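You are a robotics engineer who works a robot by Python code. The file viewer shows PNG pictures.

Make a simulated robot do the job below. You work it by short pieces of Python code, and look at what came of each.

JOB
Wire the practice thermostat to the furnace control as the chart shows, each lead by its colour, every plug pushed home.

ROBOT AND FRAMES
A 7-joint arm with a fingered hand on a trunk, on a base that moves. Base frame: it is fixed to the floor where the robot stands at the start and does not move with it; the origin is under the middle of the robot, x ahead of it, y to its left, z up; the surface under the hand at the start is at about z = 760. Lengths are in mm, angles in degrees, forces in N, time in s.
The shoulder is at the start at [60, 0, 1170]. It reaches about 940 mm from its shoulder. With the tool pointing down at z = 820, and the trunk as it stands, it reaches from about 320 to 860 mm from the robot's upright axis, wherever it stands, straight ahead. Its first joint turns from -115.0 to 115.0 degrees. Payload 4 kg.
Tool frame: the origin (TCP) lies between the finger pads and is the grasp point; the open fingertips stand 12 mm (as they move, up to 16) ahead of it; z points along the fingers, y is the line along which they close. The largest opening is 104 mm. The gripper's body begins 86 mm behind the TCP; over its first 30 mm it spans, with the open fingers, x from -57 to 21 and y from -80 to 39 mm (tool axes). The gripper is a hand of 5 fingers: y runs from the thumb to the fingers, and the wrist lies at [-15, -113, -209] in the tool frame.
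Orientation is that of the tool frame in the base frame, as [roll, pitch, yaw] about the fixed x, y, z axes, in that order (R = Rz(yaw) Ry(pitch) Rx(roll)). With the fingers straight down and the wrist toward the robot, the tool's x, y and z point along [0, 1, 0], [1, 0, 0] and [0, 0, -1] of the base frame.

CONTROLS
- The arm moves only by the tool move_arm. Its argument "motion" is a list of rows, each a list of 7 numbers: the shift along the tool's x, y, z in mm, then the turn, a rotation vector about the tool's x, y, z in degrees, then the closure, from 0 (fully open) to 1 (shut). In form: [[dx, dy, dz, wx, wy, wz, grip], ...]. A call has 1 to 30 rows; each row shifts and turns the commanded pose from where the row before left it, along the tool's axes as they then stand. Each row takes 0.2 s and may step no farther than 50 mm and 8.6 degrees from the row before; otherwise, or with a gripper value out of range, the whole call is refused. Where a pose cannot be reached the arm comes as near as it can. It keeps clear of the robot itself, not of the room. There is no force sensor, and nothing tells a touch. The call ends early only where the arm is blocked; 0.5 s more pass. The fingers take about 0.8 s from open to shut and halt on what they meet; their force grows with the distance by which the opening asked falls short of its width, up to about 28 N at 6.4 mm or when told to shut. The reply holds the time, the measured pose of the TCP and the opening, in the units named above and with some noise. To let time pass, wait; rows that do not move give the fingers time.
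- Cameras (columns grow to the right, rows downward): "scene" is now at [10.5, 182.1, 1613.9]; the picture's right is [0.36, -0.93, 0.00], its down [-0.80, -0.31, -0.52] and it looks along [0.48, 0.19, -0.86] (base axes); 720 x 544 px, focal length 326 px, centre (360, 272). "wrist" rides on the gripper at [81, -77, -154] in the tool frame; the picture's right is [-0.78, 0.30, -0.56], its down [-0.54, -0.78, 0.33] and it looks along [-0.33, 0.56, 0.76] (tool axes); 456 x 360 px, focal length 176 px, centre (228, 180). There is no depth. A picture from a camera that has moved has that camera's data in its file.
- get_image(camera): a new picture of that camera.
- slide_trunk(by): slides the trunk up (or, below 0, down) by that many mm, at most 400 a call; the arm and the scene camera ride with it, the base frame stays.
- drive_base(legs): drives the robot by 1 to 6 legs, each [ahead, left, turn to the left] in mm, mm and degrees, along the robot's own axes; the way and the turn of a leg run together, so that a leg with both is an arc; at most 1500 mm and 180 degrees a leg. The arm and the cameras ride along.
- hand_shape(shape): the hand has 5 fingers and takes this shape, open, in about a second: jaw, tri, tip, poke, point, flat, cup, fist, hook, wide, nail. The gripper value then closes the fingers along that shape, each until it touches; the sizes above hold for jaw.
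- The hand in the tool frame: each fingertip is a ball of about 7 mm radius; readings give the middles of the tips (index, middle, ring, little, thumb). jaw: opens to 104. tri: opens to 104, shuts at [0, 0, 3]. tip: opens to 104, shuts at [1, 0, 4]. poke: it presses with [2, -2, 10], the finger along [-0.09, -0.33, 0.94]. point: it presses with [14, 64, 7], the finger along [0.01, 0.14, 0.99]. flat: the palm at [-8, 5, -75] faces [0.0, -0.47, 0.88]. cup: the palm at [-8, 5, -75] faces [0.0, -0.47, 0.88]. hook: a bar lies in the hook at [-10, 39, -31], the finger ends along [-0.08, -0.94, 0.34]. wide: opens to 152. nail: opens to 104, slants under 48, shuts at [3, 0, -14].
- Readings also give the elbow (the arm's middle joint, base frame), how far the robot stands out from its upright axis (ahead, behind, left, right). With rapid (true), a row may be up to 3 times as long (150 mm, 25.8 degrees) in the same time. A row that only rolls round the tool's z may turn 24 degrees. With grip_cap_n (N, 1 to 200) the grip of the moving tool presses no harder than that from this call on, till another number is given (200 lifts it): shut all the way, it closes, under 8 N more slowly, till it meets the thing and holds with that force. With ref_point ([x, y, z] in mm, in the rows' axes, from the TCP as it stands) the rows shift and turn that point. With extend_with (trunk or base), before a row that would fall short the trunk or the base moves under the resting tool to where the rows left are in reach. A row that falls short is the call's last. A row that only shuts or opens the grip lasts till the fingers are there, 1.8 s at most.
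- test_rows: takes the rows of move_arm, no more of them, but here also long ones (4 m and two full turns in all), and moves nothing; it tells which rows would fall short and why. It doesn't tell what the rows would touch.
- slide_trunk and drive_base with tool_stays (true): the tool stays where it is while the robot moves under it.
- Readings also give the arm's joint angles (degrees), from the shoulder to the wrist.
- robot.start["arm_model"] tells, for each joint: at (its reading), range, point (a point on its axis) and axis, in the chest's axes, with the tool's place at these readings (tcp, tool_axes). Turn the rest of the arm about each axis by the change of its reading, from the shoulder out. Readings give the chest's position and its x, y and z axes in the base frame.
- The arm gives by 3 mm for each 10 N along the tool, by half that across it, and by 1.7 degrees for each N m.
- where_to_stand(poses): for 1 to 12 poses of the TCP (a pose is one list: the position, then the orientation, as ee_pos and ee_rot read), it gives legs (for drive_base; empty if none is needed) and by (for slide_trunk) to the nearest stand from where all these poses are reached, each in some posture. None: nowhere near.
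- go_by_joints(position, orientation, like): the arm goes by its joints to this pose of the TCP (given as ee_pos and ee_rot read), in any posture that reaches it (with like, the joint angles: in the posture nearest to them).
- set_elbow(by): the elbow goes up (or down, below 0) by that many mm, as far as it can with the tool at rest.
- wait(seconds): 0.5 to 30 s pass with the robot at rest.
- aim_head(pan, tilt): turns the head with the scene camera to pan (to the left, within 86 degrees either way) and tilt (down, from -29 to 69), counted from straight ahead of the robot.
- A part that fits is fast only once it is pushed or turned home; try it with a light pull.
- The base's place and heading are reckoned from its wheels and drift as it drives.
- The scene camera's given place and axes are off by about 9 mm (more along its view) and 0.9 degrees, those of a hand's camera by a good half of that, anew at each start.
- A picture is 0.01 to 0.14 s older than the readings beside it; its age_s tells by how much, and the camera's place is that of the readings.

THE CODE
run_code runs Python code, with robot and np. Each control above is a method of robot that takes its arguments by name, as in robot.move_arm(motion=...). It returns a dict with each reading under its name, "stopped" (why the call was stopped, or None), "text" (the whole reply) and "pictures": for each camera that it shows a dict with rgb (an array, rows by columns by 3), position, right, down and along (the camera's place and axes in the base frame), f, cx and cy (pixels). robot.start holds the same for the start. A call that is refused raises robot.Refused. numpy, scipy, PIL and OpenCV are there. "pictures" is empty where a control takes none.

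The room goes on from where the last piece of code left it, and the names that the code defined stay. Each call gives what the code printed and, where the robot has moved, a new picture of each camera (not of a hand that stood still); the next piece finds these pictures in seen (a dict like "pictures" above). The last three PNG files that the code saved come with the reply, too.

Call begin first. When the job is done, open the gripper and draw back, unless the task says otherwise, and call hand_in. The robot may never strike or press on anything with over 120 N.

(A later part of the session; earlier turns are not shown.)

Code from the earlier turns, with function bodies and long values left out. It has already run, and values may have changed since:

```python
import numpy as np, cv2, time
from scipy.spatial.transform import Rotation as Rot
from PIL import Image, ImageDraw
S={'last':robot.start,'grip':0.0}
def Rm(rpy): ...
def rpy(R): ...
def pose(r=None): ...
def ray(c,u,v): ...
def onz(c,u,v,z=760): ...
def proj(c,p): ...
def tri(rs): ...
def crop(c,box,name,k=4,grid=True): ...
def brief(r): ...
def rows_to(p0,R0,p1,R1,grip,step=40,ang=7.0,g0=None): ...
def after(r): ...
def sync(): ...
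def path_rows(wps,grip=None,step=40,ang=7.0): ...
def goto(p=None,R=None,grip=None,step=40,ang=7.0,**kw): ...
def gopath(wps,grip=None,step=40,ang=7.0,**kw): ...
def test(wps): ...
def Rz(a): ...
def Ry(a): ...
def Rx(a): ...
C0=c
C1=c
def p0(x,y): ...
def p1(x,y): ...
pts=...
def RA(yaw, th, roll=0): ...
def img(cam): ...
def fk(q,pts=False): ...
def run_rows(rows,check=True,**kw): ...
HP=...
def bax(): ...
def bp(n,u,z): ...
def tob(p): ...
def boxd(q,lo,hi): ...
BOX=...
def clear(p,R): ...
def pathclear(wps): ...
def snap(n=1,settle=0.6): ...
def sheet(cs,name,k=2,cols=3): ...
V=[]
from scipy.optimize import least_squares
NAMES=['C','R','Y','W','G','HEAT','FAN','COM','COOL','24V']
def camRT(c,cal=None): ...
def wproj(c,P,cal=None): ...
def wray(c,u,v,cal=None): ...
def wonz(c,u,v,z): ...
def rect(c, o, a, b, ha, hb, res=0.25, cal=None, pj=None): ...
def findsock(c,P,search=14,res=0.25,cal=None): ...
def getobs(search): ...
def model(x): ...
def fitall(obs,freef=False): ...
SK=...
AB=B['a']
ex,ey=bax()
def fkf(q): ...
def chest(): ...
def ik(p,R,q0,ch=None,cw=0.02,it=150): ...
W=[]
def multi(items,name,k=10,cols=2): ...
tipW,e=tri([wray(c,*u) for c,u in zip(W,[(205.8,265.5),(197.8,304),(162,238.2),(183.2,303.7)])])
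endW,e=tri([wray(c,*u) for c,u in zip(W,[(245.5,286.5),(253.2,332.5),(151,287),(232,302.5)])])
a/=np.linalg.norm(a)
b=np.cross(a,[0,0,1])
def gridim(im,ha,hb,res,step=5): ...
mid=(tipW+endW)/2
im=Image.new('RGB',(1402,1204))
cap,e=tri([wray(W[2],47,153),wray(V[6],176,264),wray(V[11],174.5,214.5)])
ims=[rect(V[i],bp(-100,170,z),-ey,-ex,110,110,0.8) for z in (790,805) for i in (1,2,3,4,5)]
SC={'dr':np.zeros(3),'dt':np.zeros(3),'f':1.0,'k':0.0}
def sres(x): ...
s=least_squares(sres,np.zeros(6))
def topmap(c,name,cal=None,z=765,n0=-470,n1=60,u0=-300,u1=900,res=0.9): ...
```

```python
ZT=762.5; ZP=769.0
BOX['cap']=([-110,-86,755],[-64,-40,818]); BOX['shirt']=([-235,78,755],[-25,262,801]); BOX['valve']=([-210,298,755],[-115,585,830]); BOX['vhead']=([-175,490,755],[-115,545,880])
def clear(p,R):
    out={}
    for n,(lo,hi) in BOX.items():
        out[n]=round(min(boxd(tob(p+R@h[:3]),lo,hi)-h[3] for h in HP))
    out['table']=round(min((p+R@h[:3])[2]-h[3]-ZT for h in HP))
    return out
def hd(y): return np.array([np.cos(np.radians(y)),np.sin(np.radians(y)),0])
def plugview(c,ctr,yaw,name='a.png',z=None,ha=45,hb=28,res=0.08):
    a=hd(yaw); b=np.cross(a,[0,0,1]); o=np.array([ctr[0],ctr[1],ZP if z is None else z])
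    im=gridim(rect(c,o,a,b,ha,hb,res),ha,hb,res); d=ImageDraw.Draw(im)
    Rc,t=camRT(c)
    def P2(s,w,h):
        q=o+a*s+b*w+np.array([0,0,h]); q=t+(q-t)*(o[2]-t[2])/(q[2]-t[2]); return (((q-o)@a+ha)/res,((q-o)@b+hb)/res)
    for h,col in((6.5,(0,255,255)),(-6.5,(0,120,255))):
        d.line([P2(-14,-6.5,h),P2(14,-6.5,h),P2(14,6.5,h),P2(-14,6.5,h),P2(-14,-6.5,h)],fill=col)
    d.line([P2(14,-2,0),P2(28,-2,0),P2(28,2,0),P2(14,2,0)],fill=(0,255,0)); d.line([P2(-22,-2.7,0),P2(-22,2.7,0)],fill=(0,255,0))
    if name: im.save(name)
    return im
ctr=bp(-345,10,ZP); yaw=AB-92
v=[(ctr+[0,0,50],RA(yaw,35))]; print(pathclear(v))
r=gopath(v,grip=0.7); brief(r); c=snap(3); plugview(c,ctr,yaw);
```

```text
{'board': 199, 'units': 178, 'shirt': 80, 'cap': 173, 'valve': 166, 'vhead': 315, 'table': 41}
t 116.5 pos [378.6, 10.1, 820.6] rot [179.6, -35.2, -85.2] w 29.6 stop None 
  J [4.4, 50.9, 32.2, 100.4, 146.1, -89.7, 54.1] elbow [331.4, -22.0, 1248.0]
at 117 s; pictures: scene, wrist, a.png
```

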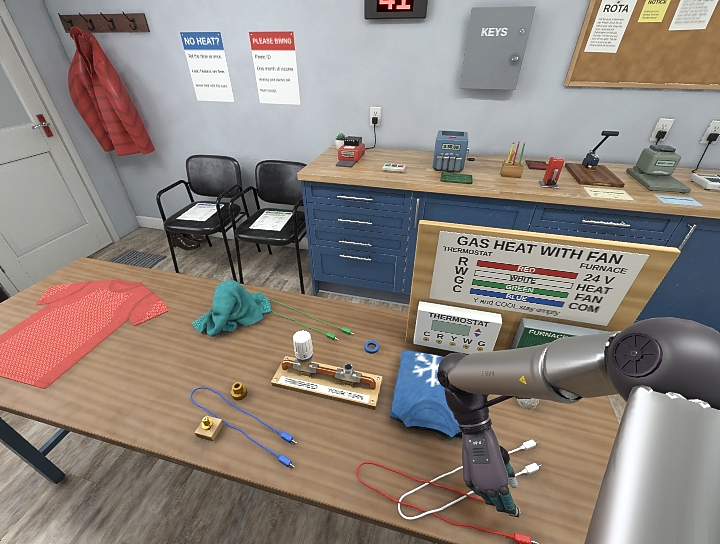

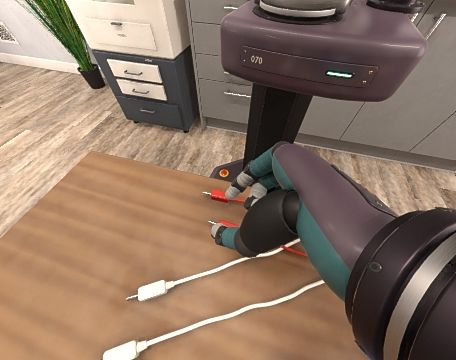

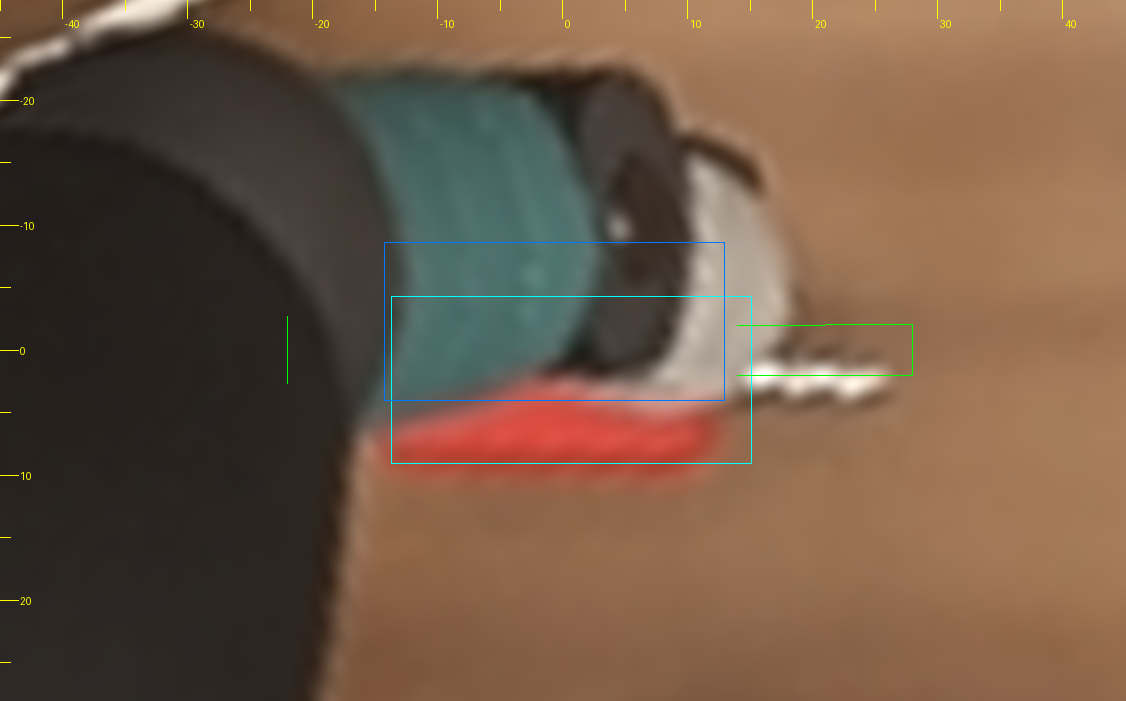

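```python
from scipy.spatial import ConvexHull
from scipy.optimize import minimize
PL=dict(L=14.0,W=6.6,H=6.5,r=2.0)
def rbox(L,Wd,H,r):
    ds=np.array([[np.cos(a)*np.cos(b),np.sin(a)*np.cos(b),np.sin(b)] for a in np.radians([0,30,60,90]) for b in np.radians([0,30,60,90])])
    return np.array([(np.array([L-r,Wd-r,H-r])+r*d)*[sx,sy,sz] for d in ds for sx in(1,-1) for sy in(1,-1) for sz in(1,-1)])
def cyl(x0,r0,x1,r1): 
    an=np.radians(np.arange(0,360,20)); return np.array([[x,r*np.cos(a),r*np.sin(a)] for x,r in((x0,r0),(x1,r1)) for a in an])
def parts(): return [rbox(**{'L':PL['L'],'Wd':PL['W'],'H':PL['H'],'r':PL['r']}),cyl(-14,4.3,-22,3.0),cyl(14,2,28,2)]
PARTS=parts()
def sil(c,pp,PR,box,k=8,which=(0,1),cal=None):
    x0,y0,x1,y1=box; m=np.zeros(((y1-y0)*k,(x1-x0)*k),np.uint8)
    for i in which:
        uv=(wproj(c,pp+PARTS[i]@PR.T,cal)-[x0,y0])*k-0.5
        h=cv2.convexHull(np.round(uv*16).astype(np.int32)); cv2.fillConvexPoly(m,h,255,cv2.LINE_AA,4)
    m=cv2.resize(m.astype(np.float32)/255,(x1-x0,y1-y0),interpolation=cv2.INTER_AREA)
    return cv2.GaussianBlur(m,(0,0),0.6)
def score(rgb,col):
    f=rgb.astype(np.float32); R_,G_,B_=f[...,0],f[...,1],f[...,2]
    return {'red':R_-1.45*G_,'blue':B_-R_*0.9,'green':G_-0.9*R_,'white':B_}[col]
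def fitplug(c,ctr,yaw,col,z=None,cal=None,pad=3):
    x=np.array([ctr[0],ctr[1],yaw],float); z=ZP if z is None else z
    u=wproj(c,[ctr[0],ctr[1],z],cal).round().astype(int); h=36
    box=(max(0,u[0]-h),max(0,u[1]-h),min(c['rgb'].shape[1],u[0]+h),min(c['rgb'].shape[0],u[1]+h))
    s=score(c['rgb'][box[1]:box[3],box[0]:box[2]],col)
    def cost(x,reg=None):
        m=sil(c,np.array([x[0],x[1],z]),Rz(x[2]),box,cal=cal)
        if reg is None: reg=cv2.dilate((m>0.3).astype(np.uint8),np.ones((2*pad+1,2*pad+1),np.uint8))>0
        return -np.corrcoef(m[reg],s[reg])[0,1]
    best=min(([ctr[0]+dx,ctr[1]+dy,yaw+da] for dx in(-6,-3,0,3,6) for dy in(-6,-3,0,3,6) for da in(-10,0,10)),key=cost); x=np.array(best)
    for it in range(2):
        m=sil(c,np.array([x[0],x[1],z]),Rz(x[2]),box,cal=cal); reg=cv2.dilate((m>0.3).astype(np.uint8),np.ones((2*pad+1,2*pad+1),np.uint8))>0
        o=minimize(cost,x,args=(reg,),method='Nelder-Mead',options=dict(initial_simplex=[x,x+[1.5,0,0],x+[0,1.5,0],x+[0,0,4]],xatol=0.03,fatol=1e-5)); x=o.x
    return np.array([x[0],x[1],z]),float(x[2]),-o.fun
def overlay(c,pp,PR,name='a.png',h=32,k=14,cal=None,marks=()):
    u=wproj(c,pp+PR[:,0]*8,cal).round().astype(int); box=(u[0]-h,u[1]-int(h*.7),u[0]+h,u[1]+int(h*.7))
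    im=crop(c,box,'tmp.png',k); d=ImageDraw.Draw(im); import os; os.remove('tmp.png')
    for P_ in PARTS:
        uv=(wproj(c,pp+P_@PR.T,cal)-box[:2])*k; hv=uv[ConvexHull(uv).vertices]; d.line([tuple(q) for q in hv]+[tuple(hv[0])],fill=(0,255,255))
    for m_ in marks:
        q=(wproj(c,m_,cal)-box[:2])*k; d.line([q[0]-6,q[1],q[0]+6,q[1]],fill=(255,0,255)); d.line([q[0],q[1]-6,q[0],q[1]+6],fill=(255,0,255))
    if name: im.save(name)
    return im
for c_ in W: print(fitplug(c_,mid-a*2.7,-51,'white'))
left=hd(yaw+90)
r=goto(ctr+[0,0,24]-hd(yaw)*32+left*8); c=snap(3)
ctr,yaw,sc=fitplug(c,ctr,yaw,'red'); print(ctr,yaw,sc); overlay(c,ctr,Rz(yaw));
```

```text
(array([471.88, -36.32, 769.  ]), -51.356068558245504, np.float64(0.8917126952865992))
(array([470.69, -36.88, 769.  ]), -50.92878497208782, np.float64(0.8019941513747731))
(array([471.55, -37.06, 769.  ]), -49.9401477260629, np.float64(0.8531438428425313))
(array([470.26, -36.6 , 769.  ]), -51.14043564605219, np.float64(0.9113165335227017))
[376.24  13.69 769.  ] -87.97955108638583 0.9129356459404082
at 119 s; pictures: scene, wrist, a.png
```

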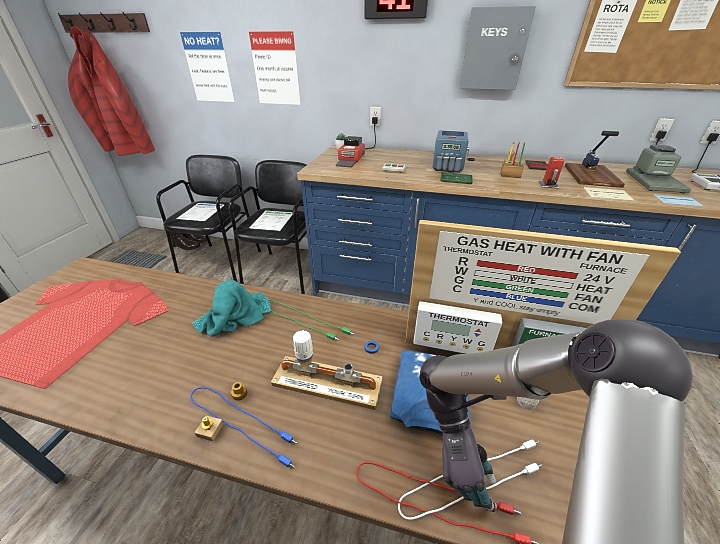

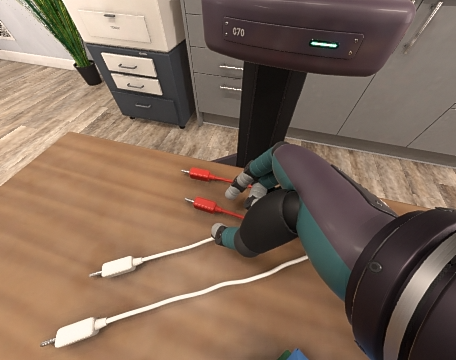

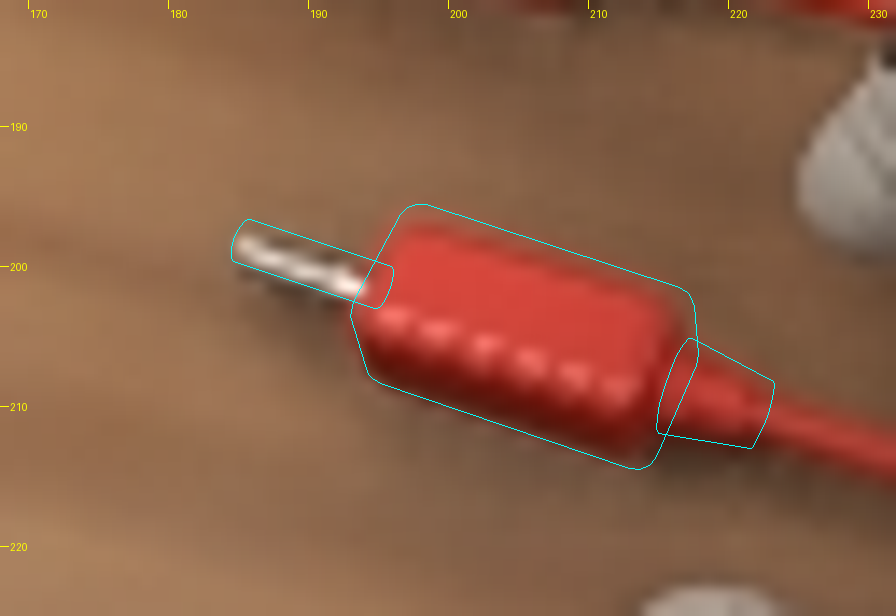

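```python
PL=dict(L=13.3,W=6.0,H=6.0,r=1.8); TIPX=27.3
def parts(): return [rbox(PL['L'],PL['W'],PL['H'],PL['r']),cyl(-13.3,4.2,-21.5,2.8),cyl(13.3,2,TIPX,2)]
PARTS=parts(); ZT=763.0
ctr,yaw,sc=fitplug(c,ctr,yaw,'red'); print(ctr,yaw,sc)
TH=35
def grasp_pose(ctr,yaw,back=2.5,zb=771.0,th=None):
    R=RA(yaw,TH if th is None else th); ball=np.array([ctr[0],ctr[1],zb])-hd(yaw)*back
    return ball-R@np.array([0.5,0,3.5]),R
def settle_to(p,R,n=2,tol=0.5):
    # null the steady error between the measured and the wanted place (free air only)
    for i in range(n):
        ms=[]
        for j in range(2): ms.append(pose(after(robot.wait(seconds=0.5)))[0])
        e=np.array(p)-np.mean(ms,0)
        if np.linalg.norm(e)<tol: break
        goto(S['cmd'][0]+e,R)
    return e
gp,gR=grasp_pose(ctr,yaw)
r=gopath([(gp+[0,0,20],gR),(gp+[0,0,5],gR)],grip=0.72,step=15); print(settle_to(gp+[0,0,5],gR)); brief(S['last']); print(S['last']['fingertips'],S['cmd'][0]-gp)
c=snap(3); p,R=c['ee']
overlay(c,ctr,Rz(yaw),h=45,k=11,marks=[p+R@c['tips'][0],p+R@c['tips'][4]]);
```

```text
[376.29  13.32 769.  ] -87.82029824283634 0.9406032321786211
[-0.39  0.13  0.48]
t 122.7 pos [376.5, 18.1, 778.1] rot [180.0, -35.0, -87.8] w 28.8 stop None 
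  J [2.9, 56.8, 30.4, 98.3, 145.7, -85.9, 57.2] elbow [356.0, -17.2, 1218.0]
[[0.3, 22.6, 4.2], [-9.4, -4.2, -47.1], [-24.4, -6.3, -54.2], [-36.9, -9.5, -61.8], [0.4, -21.9, 3.4]] [-0.69 -0.44  5.61]
at 123 s; pictures: scene, wrist, a.png
```

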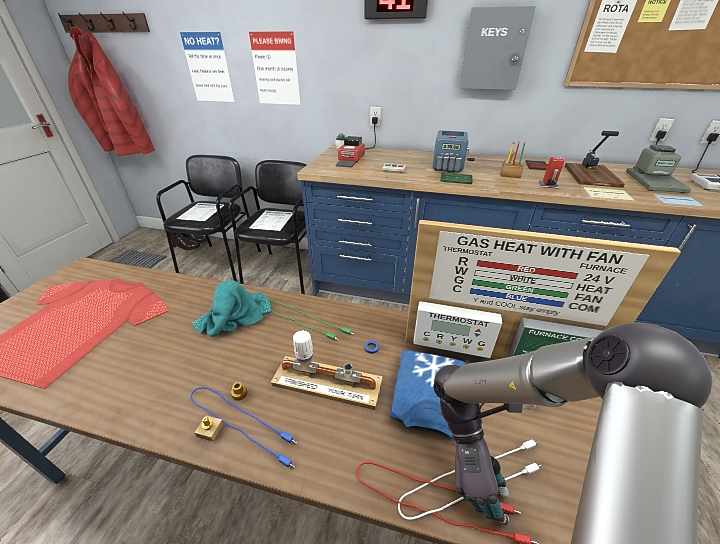

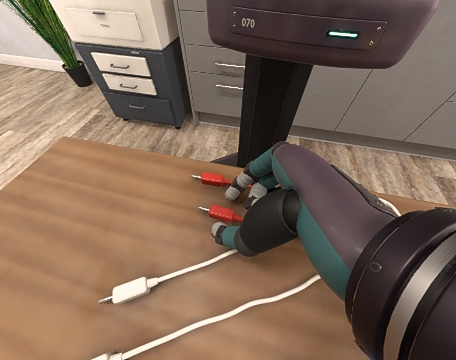

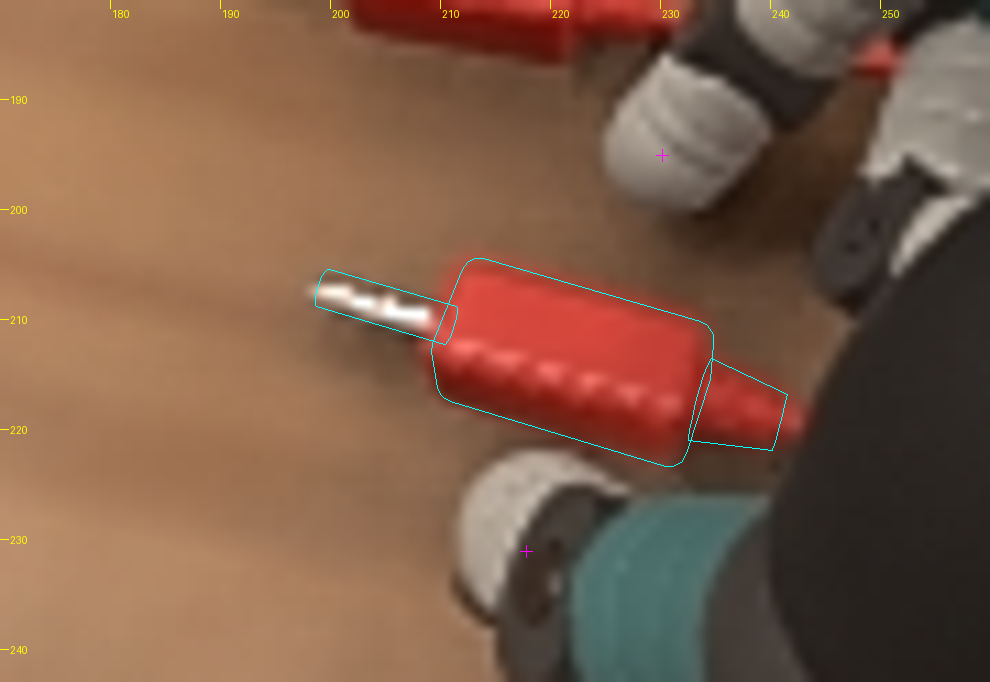

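```python
r=run_rows([[0,0,0,0,0,0,0.78]]); r=goto(S['cmd'][0]+[0,0,-5],step=3); brief(r)
r=run_rows([[0,0,0,0,0,0,1.0]],grip_cap_n=10); brief(r); print(r['fingertips'])
r=run_rows([[0,0,0,0,0,0,1.0]],grip_cap_n=200); c=snap(3); brief(S['last']); print(c['tips'])
p,R=c['ee']; overlay(c,ctr,Rz(yaw),h=45,k=11,marks=[p+R@c['tips'][0],p+R@c['tips'][4]]); G0=c
```

```text
t 125.2 pos [376.5, 17.6, 775.2] rot [180.0, -35.0, -87.8] w 23.3 stop None 
  J [2.8, 57.3, 30.2, 98.1, 145.5, -85.6, 57.2] elbow [355.0, -12.5, 1216.4]
t 126.8 pos [376.5, 17.6, 775.2] rot [180.0, -35.0, -87.8] w 10.5 stop None 
  J [2.8, 57.2, 30.2, 98.1, 145.5, -85.6, 57.2] elbow [355.0, -12.5, 1216.4]
[[1.0, 10.6, 4.8], [-8.2, -3.4, -55.2], [-25.5, -7.5, -62.0], [-35.5, -7.4, -68.2], [-0.7, -11.7, 2.5]]
t 128.2 pos [376.5, 17.6, 775.2] rot [180.0, -35.0, -87.8] w 7.9 stop None 
  J [2.8, 57.2, 30.2, 98.1, 145.5, -85.6, 57.2] elbow [355.0, -12.5, 1216.4]
[[  1.   10.6   4.8]
 [ -8.3  -1.2 -57.6]
 [-24.5  -4.5 -65.2]
 [-37.   -5.  -70.4]
 [  0.3 -10.3   2.2]]
at 128 s; pictures: scene, wrist, a.png
```

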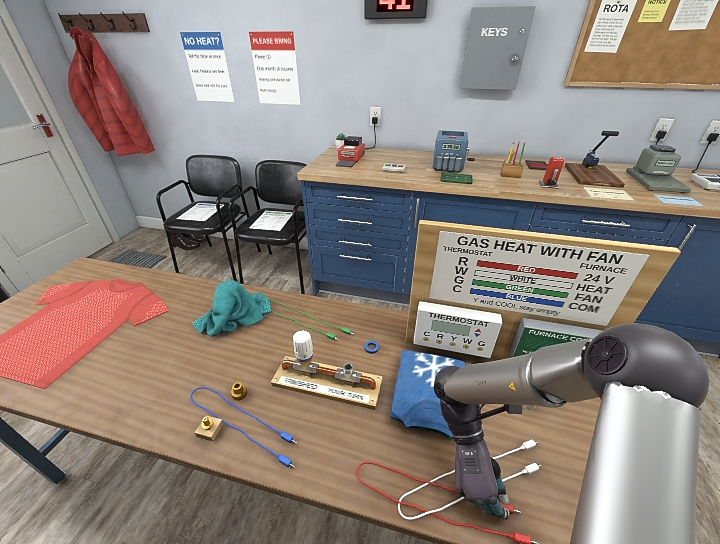

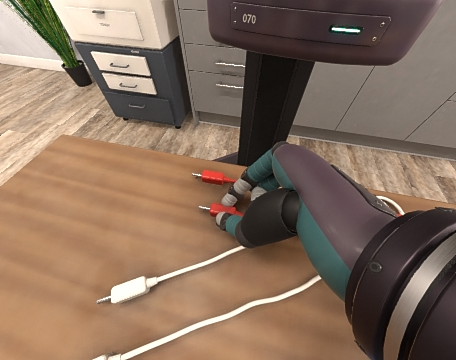

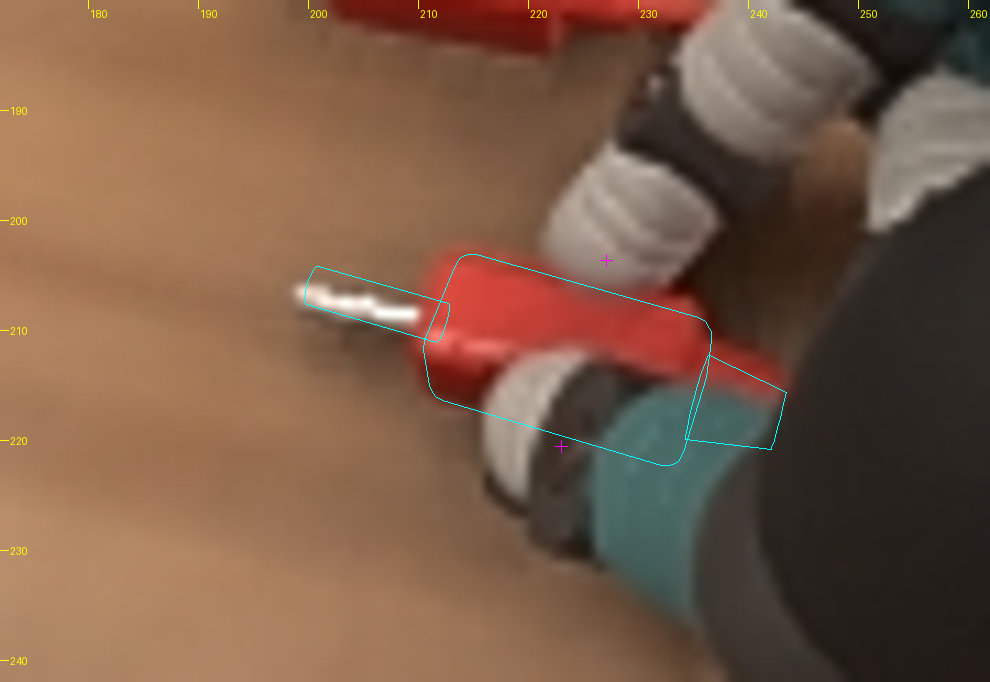

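```python
r=goto(S['cmd'][0]+[0,0,12],step=4); c1=snap(3); brief(S['last']); print(S['cmd'][0])
r=goto(S['cmd'][0]+[0,0,70],step=12); c2=snap(3); brief(S['last']); print(c2['tips'],S['cmd'][0])
def hand3(cs,name='a.png',box=(188,186,252,236),k=8):
    ims=[crop(c,box,'tmp.png',k) for c in cs]; import os; os.remove('tmp.png')
    im=Image.new('RGB',(sum(i.size[0] for i in ims),ims[0].size[1])); x=0
    for i in ims: im.paste(i,(x,0)); x+=i.size[0]
    im.save(name)
hand3([G0,c1,c2])
```

```text
t 130.0 pos [377.1, 18.6, 786.4] rot [180.0, -35.0, -87.8] w 7.5 stop None 
  J [3.1, 55.7, 30.7, 98.6, 146.1, -86.6, 56.9] elbow [349.3, -16.8, 1226.5]
[375.42  17.79 786.19]
t 132.5 pos [375.1, 19.5, 856.7] rot [180.0, -35.0, -87.8] w 7.8 stop None 
  J [5.1, 46.3, 33.7, 100.2, 150.1, -93.3, 54.1] elbow [309.9, -22.5, 1267.2]
[[  1.   10.6   4.8]
 [ -8.4  -2.4 -59.1]
 [-24.5  -4.5 -65.2]
 [-37.   -5.  -70.4]
 [  0.5 -10.5   2. ]] [375.42  17.79 856.19]
at 132 s; pictures: scene, wrist, a.png
```

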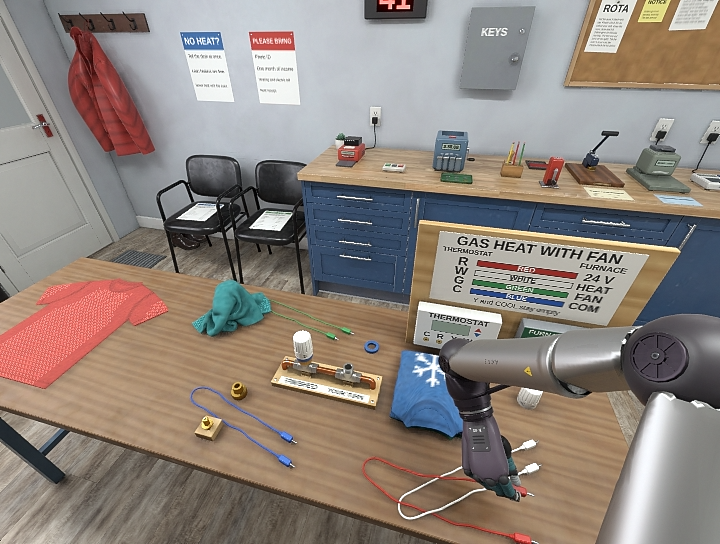

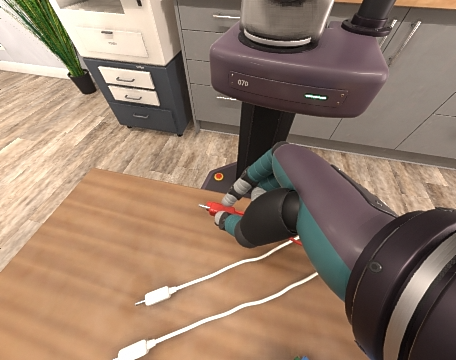

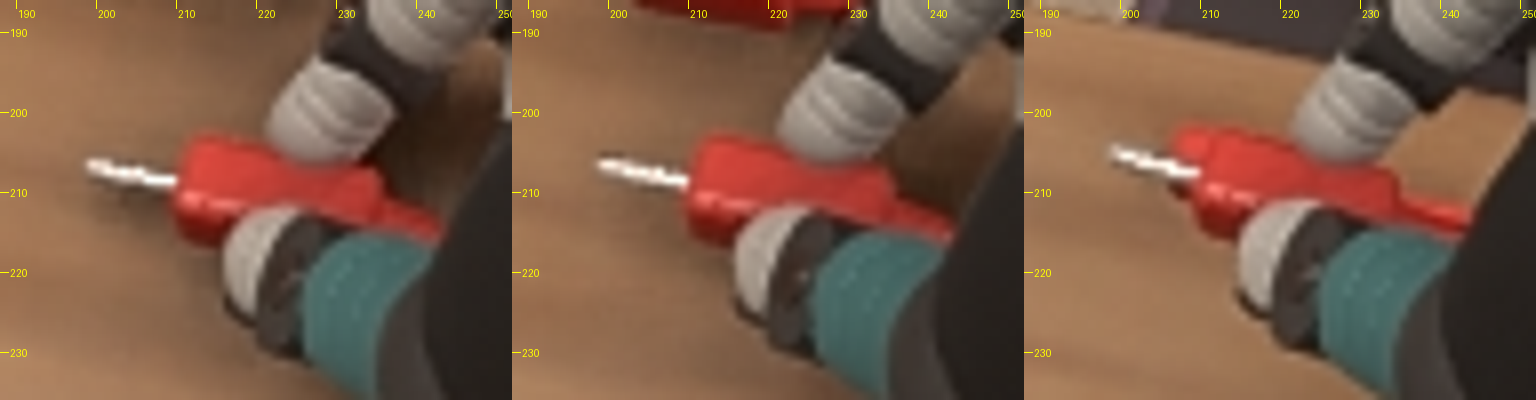

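```python
def intool(c,P): p,R=c['ee']; return R.T@(np.array(P)-p)
# tool frame taken from the camera's own given pose, so that reading noise cancels
w0=robot.start['pictures']['wrist']
Ts=[]
for c_ in V+W:
    p,R=c_['ee']; Rc=np.array([c_['right'],c_['down'],c_['along']]).T; Ts.append((R.T@(c_['position']-p),R.T@Rc))
CT=np.mean([t[0] for t in Ts],0); CR=Rot.from_matrix([t[1] for t in Ts]).mean().as_matrix(); print(CT,np.std([t[0] for t in Ts],0))
def toolcam(c): 
    d=dict(c); d['position']=CT; d['right'],d['down'],d['along']=CR.T; return d
t0=wonz(G0,198.7,206.4,ZP); print('tip on table',t0,'tool',intool(G0,t0))
r=goto([400,40,1010],RA(-80,35),step=25); brief(r)
r=after(robot.slide_trunk(by=-150,tool_stays=True)); brief(r)
r=after(robot.aim_head(pan=-12,tilt=45)); sync()
c3=snap(3); s3=img('scene'); p,R=c3['ee']; tp=p+R@intool(G0,t0)
u=wproj(s3,tp,SC); print(u)
im=crop(s3,(u[0]-50,u[1]-30,u[0]+20,u[1]+20),'b.png',14); d=ImageDraw.Draw(im)
for m_ in [tp,p+R@c3['tips'][0],p+R@c3['tips'][4]]:
    q=(wproj(s3,m_,SC)-[round(u[0]-50),round(u[1]-30)])*14; d.line([q[0]-6,q[1],q[0]+6,q[1]],fill=(255,0,255)); d.line([q[0],q[1]-6,q[0],q[1]+6],fill=(255,0,255))
im.save('b.png'); hand3([G0,c3])
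```

```text
[  81.27  -76.97 -154.06] [0.8  1.04 1.09]
tip on table [378.51 -15.51 769.  ] tool [23.61 -0.74 24.1 ]
t 134.5 pos [399.4, 39.1, 1010.7] rot [180.0, -34.9, -79.8] w 7.4 stop None 
  J [5.6, 32.3, 40.8, 91.5, 151.7, -113.5, 42.6] elbow [244.7, -15.7, 1323.9]
t 136.5 pos [399.9, 39.5, 1012.4] rot [-180.0, -35.0, -79.9] w 7.4 stop None 
  J [-22.5, 23.3, 1.7, 86.9, 160.1, -115.2, 25.3] elbow [187.2, 54.4, 1295.2]
[388.88 284.92]
at 138 s; pictures: scene, wrist, b.png, a.png
```

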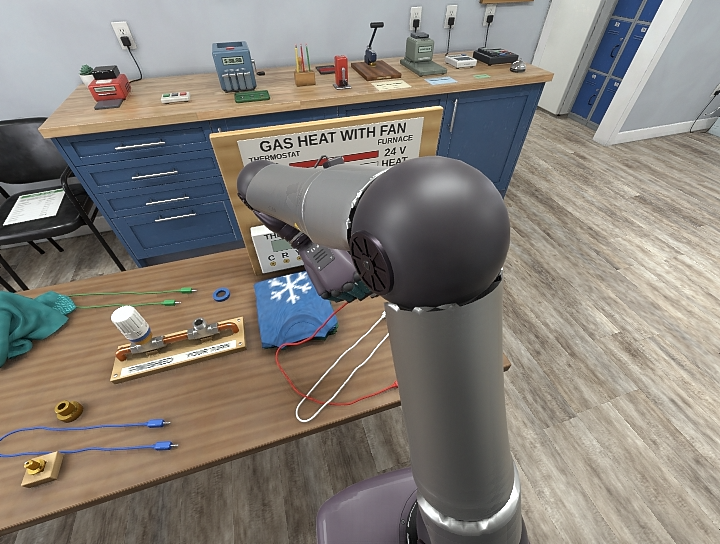

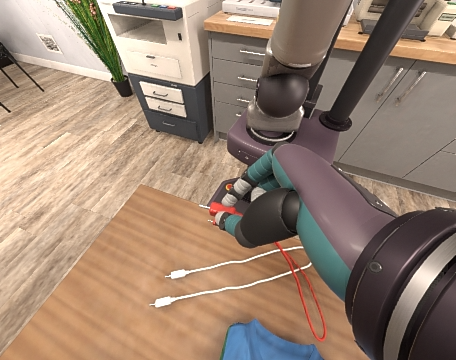

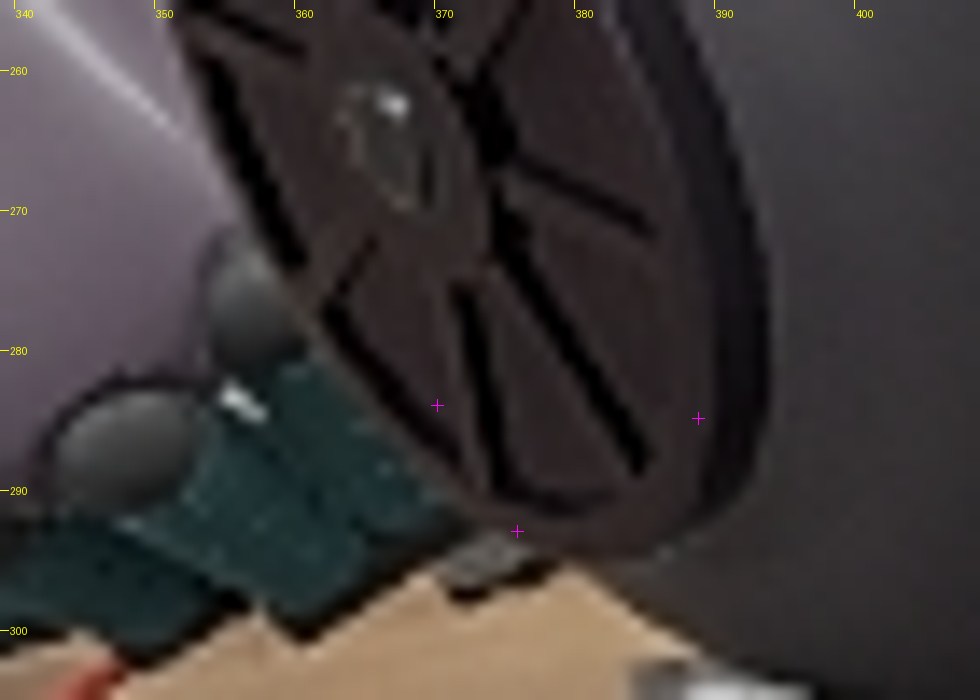

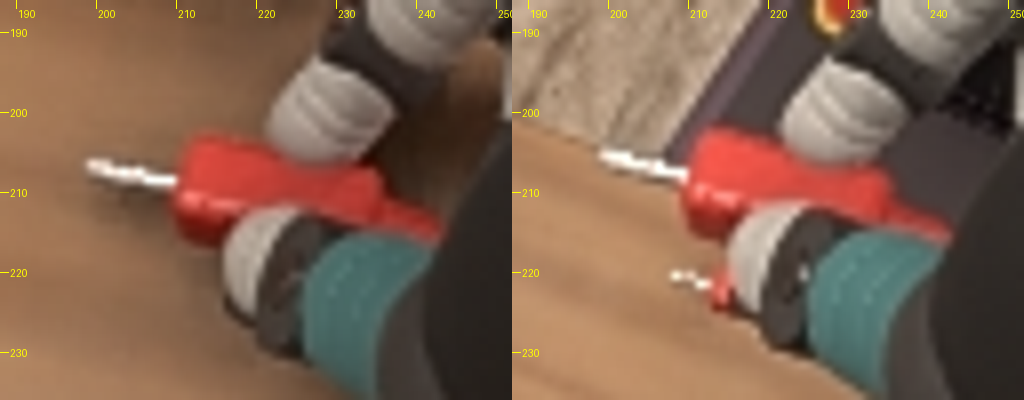

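```python
r=after(robot.slide_trunk(by=150,tool_stays=True)); brief(r); sync()
r=goto([390,40,980],RA(-80,35),step=25); brief(r)
r=after(robot.set_elbow(by=-40)); brief(r)
def headview(P,name='b.png',marks=(),h=(50,30,25,25),k=12):
    s=img('scene'); u=wproj(s,P,SC).round().astype(int); box=(u[0]-h[0],u[1]-h[1],u[0]+h[2],u[1]+h[3])
    im=crop(s,box,name,k); d=ImageDraw.Draw(im)
    for m_ in [P]+list(marks):
        q=(wproj(s,m_,SC)-box[:2])*k; d.line([q[0]-5,q[1],q[0]+5,q[1]],fill=(255,0,255)); d.line([q[0],q[1]-5,q[0],q[1]+5],fill=(255,0,255))
    im.save(name); print('px',wproj(s,P,SC)); return s
c3=snap(3); p,R=c3['ee']; tp=p+R@intool(G0,t0)
s3=headview(tp,marks=[p+R@c3['tips'][0],p+R@c3['tips'][4]])
```

```text
t 141.2 pos [399.7, 40.2, 1010.4] rot [-180.0, -35.0, -79.9] w 7.3 stop None 
  J [-23.2, 36.0, 0.9, 95.8, 162.0, -94.7, 32.3] elbow [247.5, 84.1, 1407.3]
t 142.1 pos [389.4, 39.4, 980.9] rot [-180.0, -35.0, -79.9] w 7.3 stop None 
  J [-23.4, 38.2, 1.3, 98.4, 162.1, -90.3, 34.3] elbow [258.2, 86.8, 1398.8]
t 143.8 pos [390.6, 40.8, 982.2] rot [179.9, -35.1, -80.1] w 7.3 stop None 
  J [7.4, 47.4, 44.0, 98.1, 144.4, -100.6, 54.6] elbow [314.0, -33.6, 1361.2]
px [384.09 345.14]
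at 144 s; pictures: scene, wrist, b.png
```

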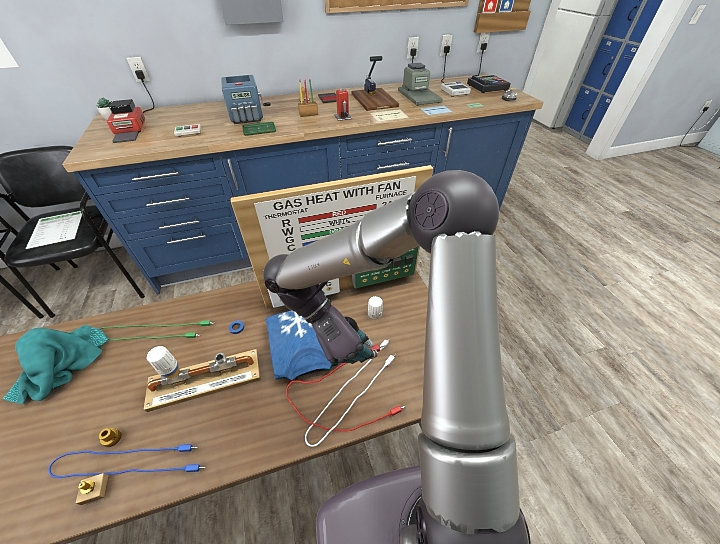

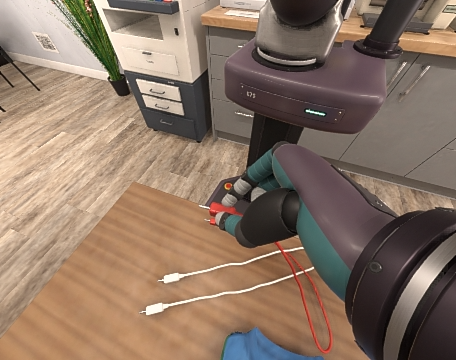

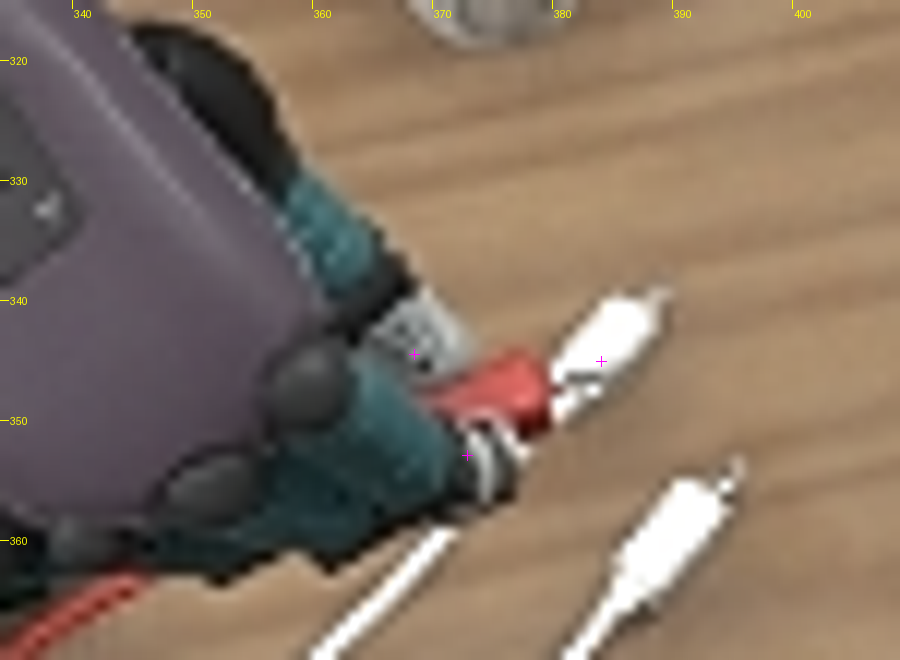

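```python
def capsmask(c,box,caps):
    k=4; x0,y0,x1,y1=box; m=np.zeros(((y1-y0)*k,(x1-x0)*k),np.uint8); Rc,t=camRT(c)
    for a_,b_,r_ in caps:
        for s in np.linspace(0,1,12):
            P_=np.array(a_)*(1-s)+np.array(b_)*s; z=(P_-t)@Rc[:,2]; q=(wproj(c,P_)-[x0,y0])*k
            cv2.circle(m,(int(q[0]),int(q[1])),int(r_*c['f']/z*k*1.03),255,-1)
    return cv2.resize(m,(x1-x0,y1-y0),interpolation=cv2.INTER_AREA)>0
def inhand_pose(x,h,th=None,pitch=0):
    Rg=RA(0,TH if th is None else th)   # columns: tool axes in the grasp frame
    return Rg.T@np.array([x[0],x[1],h]), Rg.T@Rz(x[2])@Ry(-pitch)
def fit_inhand(c,col,h,x0=(5,0,0),th=None,pitch=0):
    tc=toolcam(c); box=(190,185,250,235); s=score(c['rgb'][box[1]:box[3],box[0]:box[2]],col)
    tt=c['tips'][4]; ti=c['tips'][0]
    caps=[(tt,tt+[0,-10,-16],9.0),(tt+[0,-10,-16],tt+[0,-20,-36],11),(tt+[0,-24,-42],tt+[0,-36,-70],17)]
    if col=='white': caps.append((ti,ti+[0,14,-14],8.5))
    ok=~capsmask(tc,box,caps)
    def cost(x,reg):
        m=sil(tc,*inhand_pose(x,h,th,pitch),box); return -np.corrcoef(m[reg],s[reg])[0,1]
    x=np.array(x0,float)
    for pad in (5,3,3):
        pp,PR=inhand_pose(x,h,th,pitch); m=sil(tc,pp,PR,box)
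        reg=(cv2.dilate((m>0.3).astype(np.uint8),np.ones((2*pad+1,2*pad+1),np.uint8))>0)&ok
        pin=sil(tc,pp,PR,box,which=(2,)); reg&=~((cv2.dilate((pin>0.2).astype(np.uint8),np.ones((3,3),np.uint8))>0)&(m<0.5))
        o=minimize(cost,x,args=(reg,),method='Nelder-Mead',options=dict(initial_simplex=[x,x+[1.5,0,0],x+[0,1,0],x+[0,0,4]],xatol=0.02,fatol=1e-5)); x=o.x
    return x,-o.fun
def tool_from_cam(c):
    Rc=np.array([c['right'],c['down'],c['along']]).T; U,_,Vt=np.linalg.svd(Rc); R=(U@Vt)@CR.T
    return np.array(c['position'])-R@CT,R
print(tool_from_cam(G0)[0],G0['ee'][0])
H=-5.7
for c_ in (G0,c1,c3): 
    x_,sc=fit_inhand(c_,'red',H); pp,PR=inhand_pose(x_,H); print(x_,sc,pp+PR[:,0]*TIPX)
def ins_pose(sock,pp,PR,gap,roll=0,du=0,dz=0):
    # tool pose that puts the pin tip gap mm before the socket, plug along the board normal
    Rp=Rz(AB)@Rx(roll); R=Rp@PR.T
    tip=SK[sock]-ex*gap+ey*du+np.array([0,0,dz])
    return tip-R@(pp+PR[:,0]*TIPX),R
ROLL=-10
tp,tR=ins_pose('R',pp,PR,30,ROLL)
v=[([480,120,950],RA(-35,35)),(tp+[0,0,50]-ex*30,tR),(tp,tR)]
print(pathclear(v),test(v)['text'])
r=gopath(v,step=25,ang=6); brief(r); print(settle_to(tp,tR))
c=snap(3); x_,sc=fit_inhand(c,'red',H); pp,PR=inhand_pose(x_,H); print(x_,sc,pp+PR[:,0]*TIPX)
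p,R=tool_from_cam(c); overlay(c,p+R@pp,R@PR,h=45,k=11,marks=[SK['R']]); print(findsock(c,SK['R'],5))
```

```text
[375.23  17.08 774.7 ] [376.5  17.6 775.2]
[5.1  0.07 4.71] 0.8909876184693741 [23.2  -2.31 23.2 ]
[5.29 0.14 4.11] 0.8803468108025259 [23.37 -2.1  23.32]
[5.8  0.28 0.57] 0.8196138621908107 [23.84 -0.55 23.65]
{'board': 79, 'units': 52, 'shirt': 14, 'cap': 163, 'valve': 60, 'vhead': 149, 'table': 52} every row is in reach
fingertips at the last pose, as now bent (base frame): [[644.0, 187.0, 829.0], [599.0, 202.0, 872.0], [580.0, 203.0, 867.0], [569.0, 201.0, 864.0], [641.0, 208.0, 827.0]]
t 148.8 pos [640.7, 197.3, 832.3] rot [167.7, -34.3, 13.1] w 7.8 stop None 
  J [-16.7, 74.5, 33.1, 73.8, 82.2, -82.9, 1.4] elbow [382.6, 96.6, 1219.6]
[ 1.4  -0.82  2.23]
[ 7.01  0.51 -1.52] 0.8870045061682323 [24.83  0.21 24.34]
(array([175.  , 199.39]), 0.9325319528579712, (0.0, 0.25))
at 153 s; pictures: scene, wrist, a.png
```

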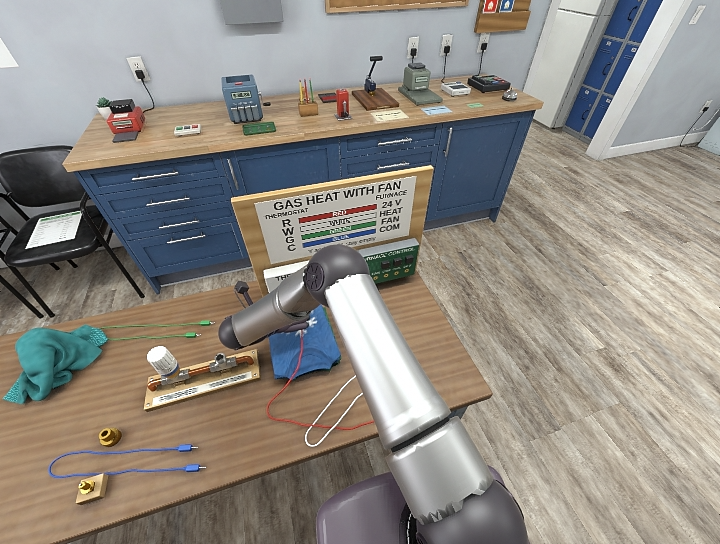

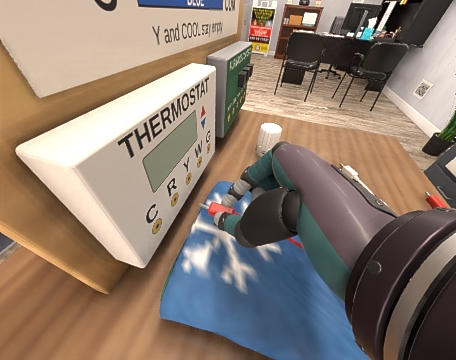

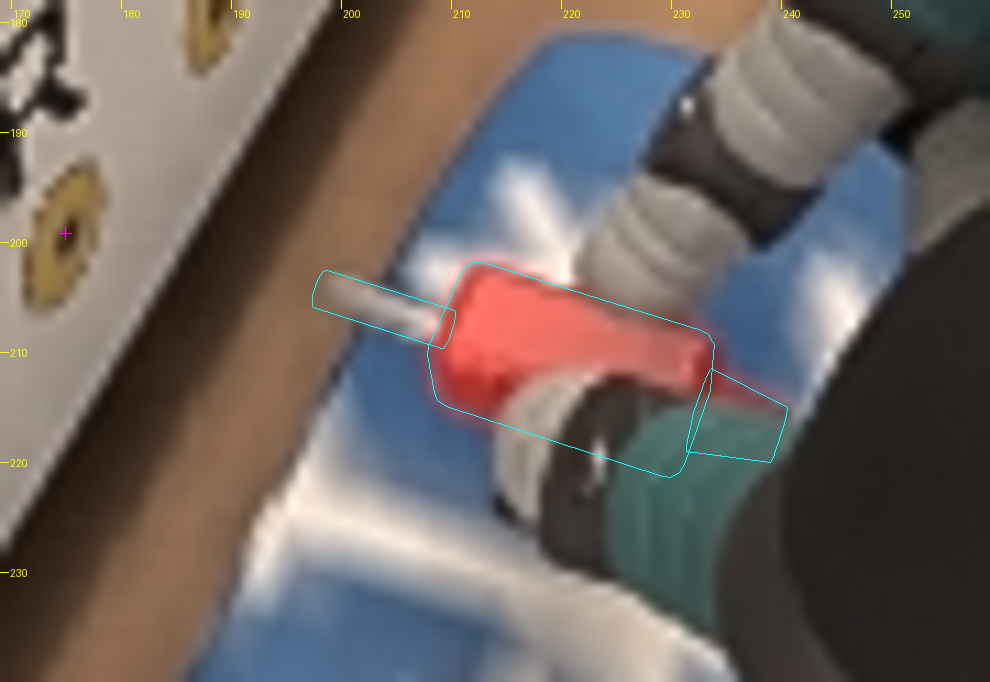

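```python
def camfix(c,names):
    # shift of the camera (across the view) that brings the seen sockets onto the model
    ob=[]
    for n in names:
        uv=wproj(c,SK[n])
        if not(8<uv[0]<448 and 8<uv[1]<352): continue
        uv,sc,st=findsock(c,SK[n],4)
        if sc>0.8: ob.append((n,uv))
    if not ob: return np.zeros(3),[]
    def res(d): return np.r_[np.ravel([wproj(c,SK[n]-d)-uv for n,uv in ob])/0.2,d/0.8]
    s=least_squares(res,np.zeros(3)); return s.x,[(n,np.round(r_*0.2,2).tolist()) for (n,_),r_ in zip(ob,s.fun[:-3].reshape(-1,2))]
def status(sock,col,names,H,x0,show=True,name='a.png',pitch=0):
    c=snap(3,0.5); x_,sc=fit_inhand(c,col,H,x0,pitch=pitch); pp,PR=inhand_pose(x_,H,pitch=pitch)
    d,ob=camfix(c,names); p,R=tool_from_cam(c)
    tip=p+d+R@(pp+PR[:,0]*TIPX); e=tip-SK[sock]; ax=R@PR[:,0]
    err=np.array([e@ex,e@ey,e[2]])
    print('inhand',x_,round(sc,2),'fix',d,len(ob),'| tip n,u,z',err,'axis yaw,pitch',np.degrees([ax@ey,ax[2]]),'| w',S['last']['width'],'cmd-meas',S['cmd'][0]-p,'tips',c['tips'][0],c['tips'][4])
    if show: overlay(c,p+R@pp,R@PR,name=name,h=40,k=11,marks=[SK[sock]-d])
    return dict(c=c,x=x_,pp=pp,PR=PR,err=err,d=d,p=p,R=R,ax=ax)
TN=['C','R','Y','W','G']
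for i in range(4): st=status('R','red',TN,H,x_,show=False); print(S['last']['ee_pos'],S['last']['joint angles'])
```

```text
inhand [ 7.13  0.56 -3.37] 0.92 fix [ 0.12 -0.22 -0.09] 5 | tip n,u,z [-27.45  -2.83   0.31] axis yaw,pitch [-3.91  0.51] | w 7.3 cmd-meas [-0.92  1.4  -0.21] tips [ 0.9 10.2  2.2] [  3.4 -11.    3.3]
[641.4, 197.8, 831.6] [-16.7, 74.6, 33.1, 73.7, 82.1, -82.9, 1.4]
inhand [ 7.12  0.55 -3.21] 0.92 fix [ 0.12 -0.22 -0.09] 5 | tip n,u,z [-27.44  -2.76   0.3 ] axis yaw,pitch [-3.76  0.48] | w 7.3 cmd-meas [-0.93  1.4  -0.21] tips [ 0.9 10.2  2.2] [  3.4 -11.    3.3]
[641.4, 197.8, 831.6] [-16.7, 74.6, 33.1, 73.7, 82.1, -82.9, 1.4]
inhand [ 7.17  0.59 -3.77] 0.92 fix [ 0.12 -0.22 -0.09] 5 | tip n,u,z [-27.41  -2.99   0.34] axis yaw,pitch [-4.3   0.58] | w 7.3 cmd-meas [-0.93  1.4  -0.21] tips [ 0.9 10.2  2.2] [  3.4 -11.    3.3]
[641.4, 197.8, 831.6] [-16.7, 74.6, 33.1, 73.7, 82.1, -82.9, 1.4]
inhand [ 7.14  0.62 -3.86] 0.92 fix [ 0.12 -0.22 -0.09] 5 | tip n,u,z [-27.45  -3.     0.35] axis yaw,pitch [-4.39  0.6 ] | w 7.3 cmd-meas [-0.93  1.4  -0.21] tips [ 0.9 10.2  2.2] [  3.4 -11.    3.3]
[641.4, 197.8, 831.6] [-16.7, 74.6, 33.1, 73.7, 82.1, -82.9, 1.4]
at 155 s; pictures: scene, wrist
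```

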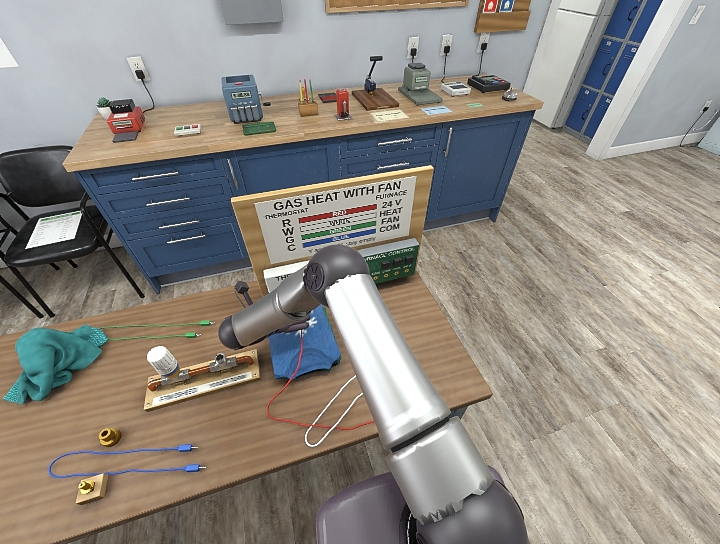

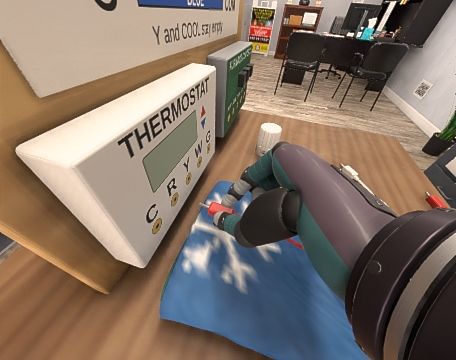

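```python
def correct(st,gap,du=0,dz=0,rot=True,step=6):
    # move so that the pin tip gets to the wanted place, turning about the tip so the plug is square
    pc,Rc_=S['cmd']; dR=np.eye(3)
    if rot:
        w=np.cross(st['ax'],ex); dR=Rot.from_rotvec(w).as_matrix()
    tl=st['pp']+st['PR'][:,0]*TIPX
    tipc=pc+Rc_@tl; e=np.array([-gap,du,dz])-st['err']
    tipn=tipc+ex*e[0]+ey*e[1]+np.array([0,0,e[2]]); Rn=dR@Rc_
    return goto(tipn-Rn@tl,Rn,step=step,ang=3)
correct(st,10); st=status('R','red',TN,H,st['x'],show=False)
correct(st,5); st=status('R','red',TN,H,st['x'],show=False)
correct(st,2.5,rot=False); st=status('R','red',TN,H,st['x'])
```

```text
inhand [  7.22   1.76 -13.55] 0.85 fix [ 0.3  -0.09 -0.16] 5 | tip n,u,z [-10.82  -2.33   0.36] axis yaw,pitch [-9.48  1.67] | w 7.3 cmd-meas [-0.19  0.52 -0.06] tips [ 0.9 10.2  2.2] [  1.3 -11.3   2.4]
inhand [ 4.19  3.26 -9.34] 0.75 fix [ 0.34  0.58 -0.48] 5 | tip n,u,z [-8.63  2.29 -1.2 ] axis yaw,pitch [ 4.16 -0.66] | w 6.8 cmd-meas [0.07 1.7  0.39] tips [2.3 9.9 3.2] [ -3.  -10.6   2.3]
inhand [  7.26   1.97 -14.95] 0.79 fix [ 0.79  1.58 -0.6 ] 5 | tip n,u,z [ 0.52 -2.98  0.49] axis yaw,pitch [-1.54  0.24] | w 6.9 cmd-meas [0.87 2.44 0.29] tips [ 0.  10.   2.6] [  1.  -11.5   2.5]
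at 160 s; pictures: scene, wrist, a.png
```

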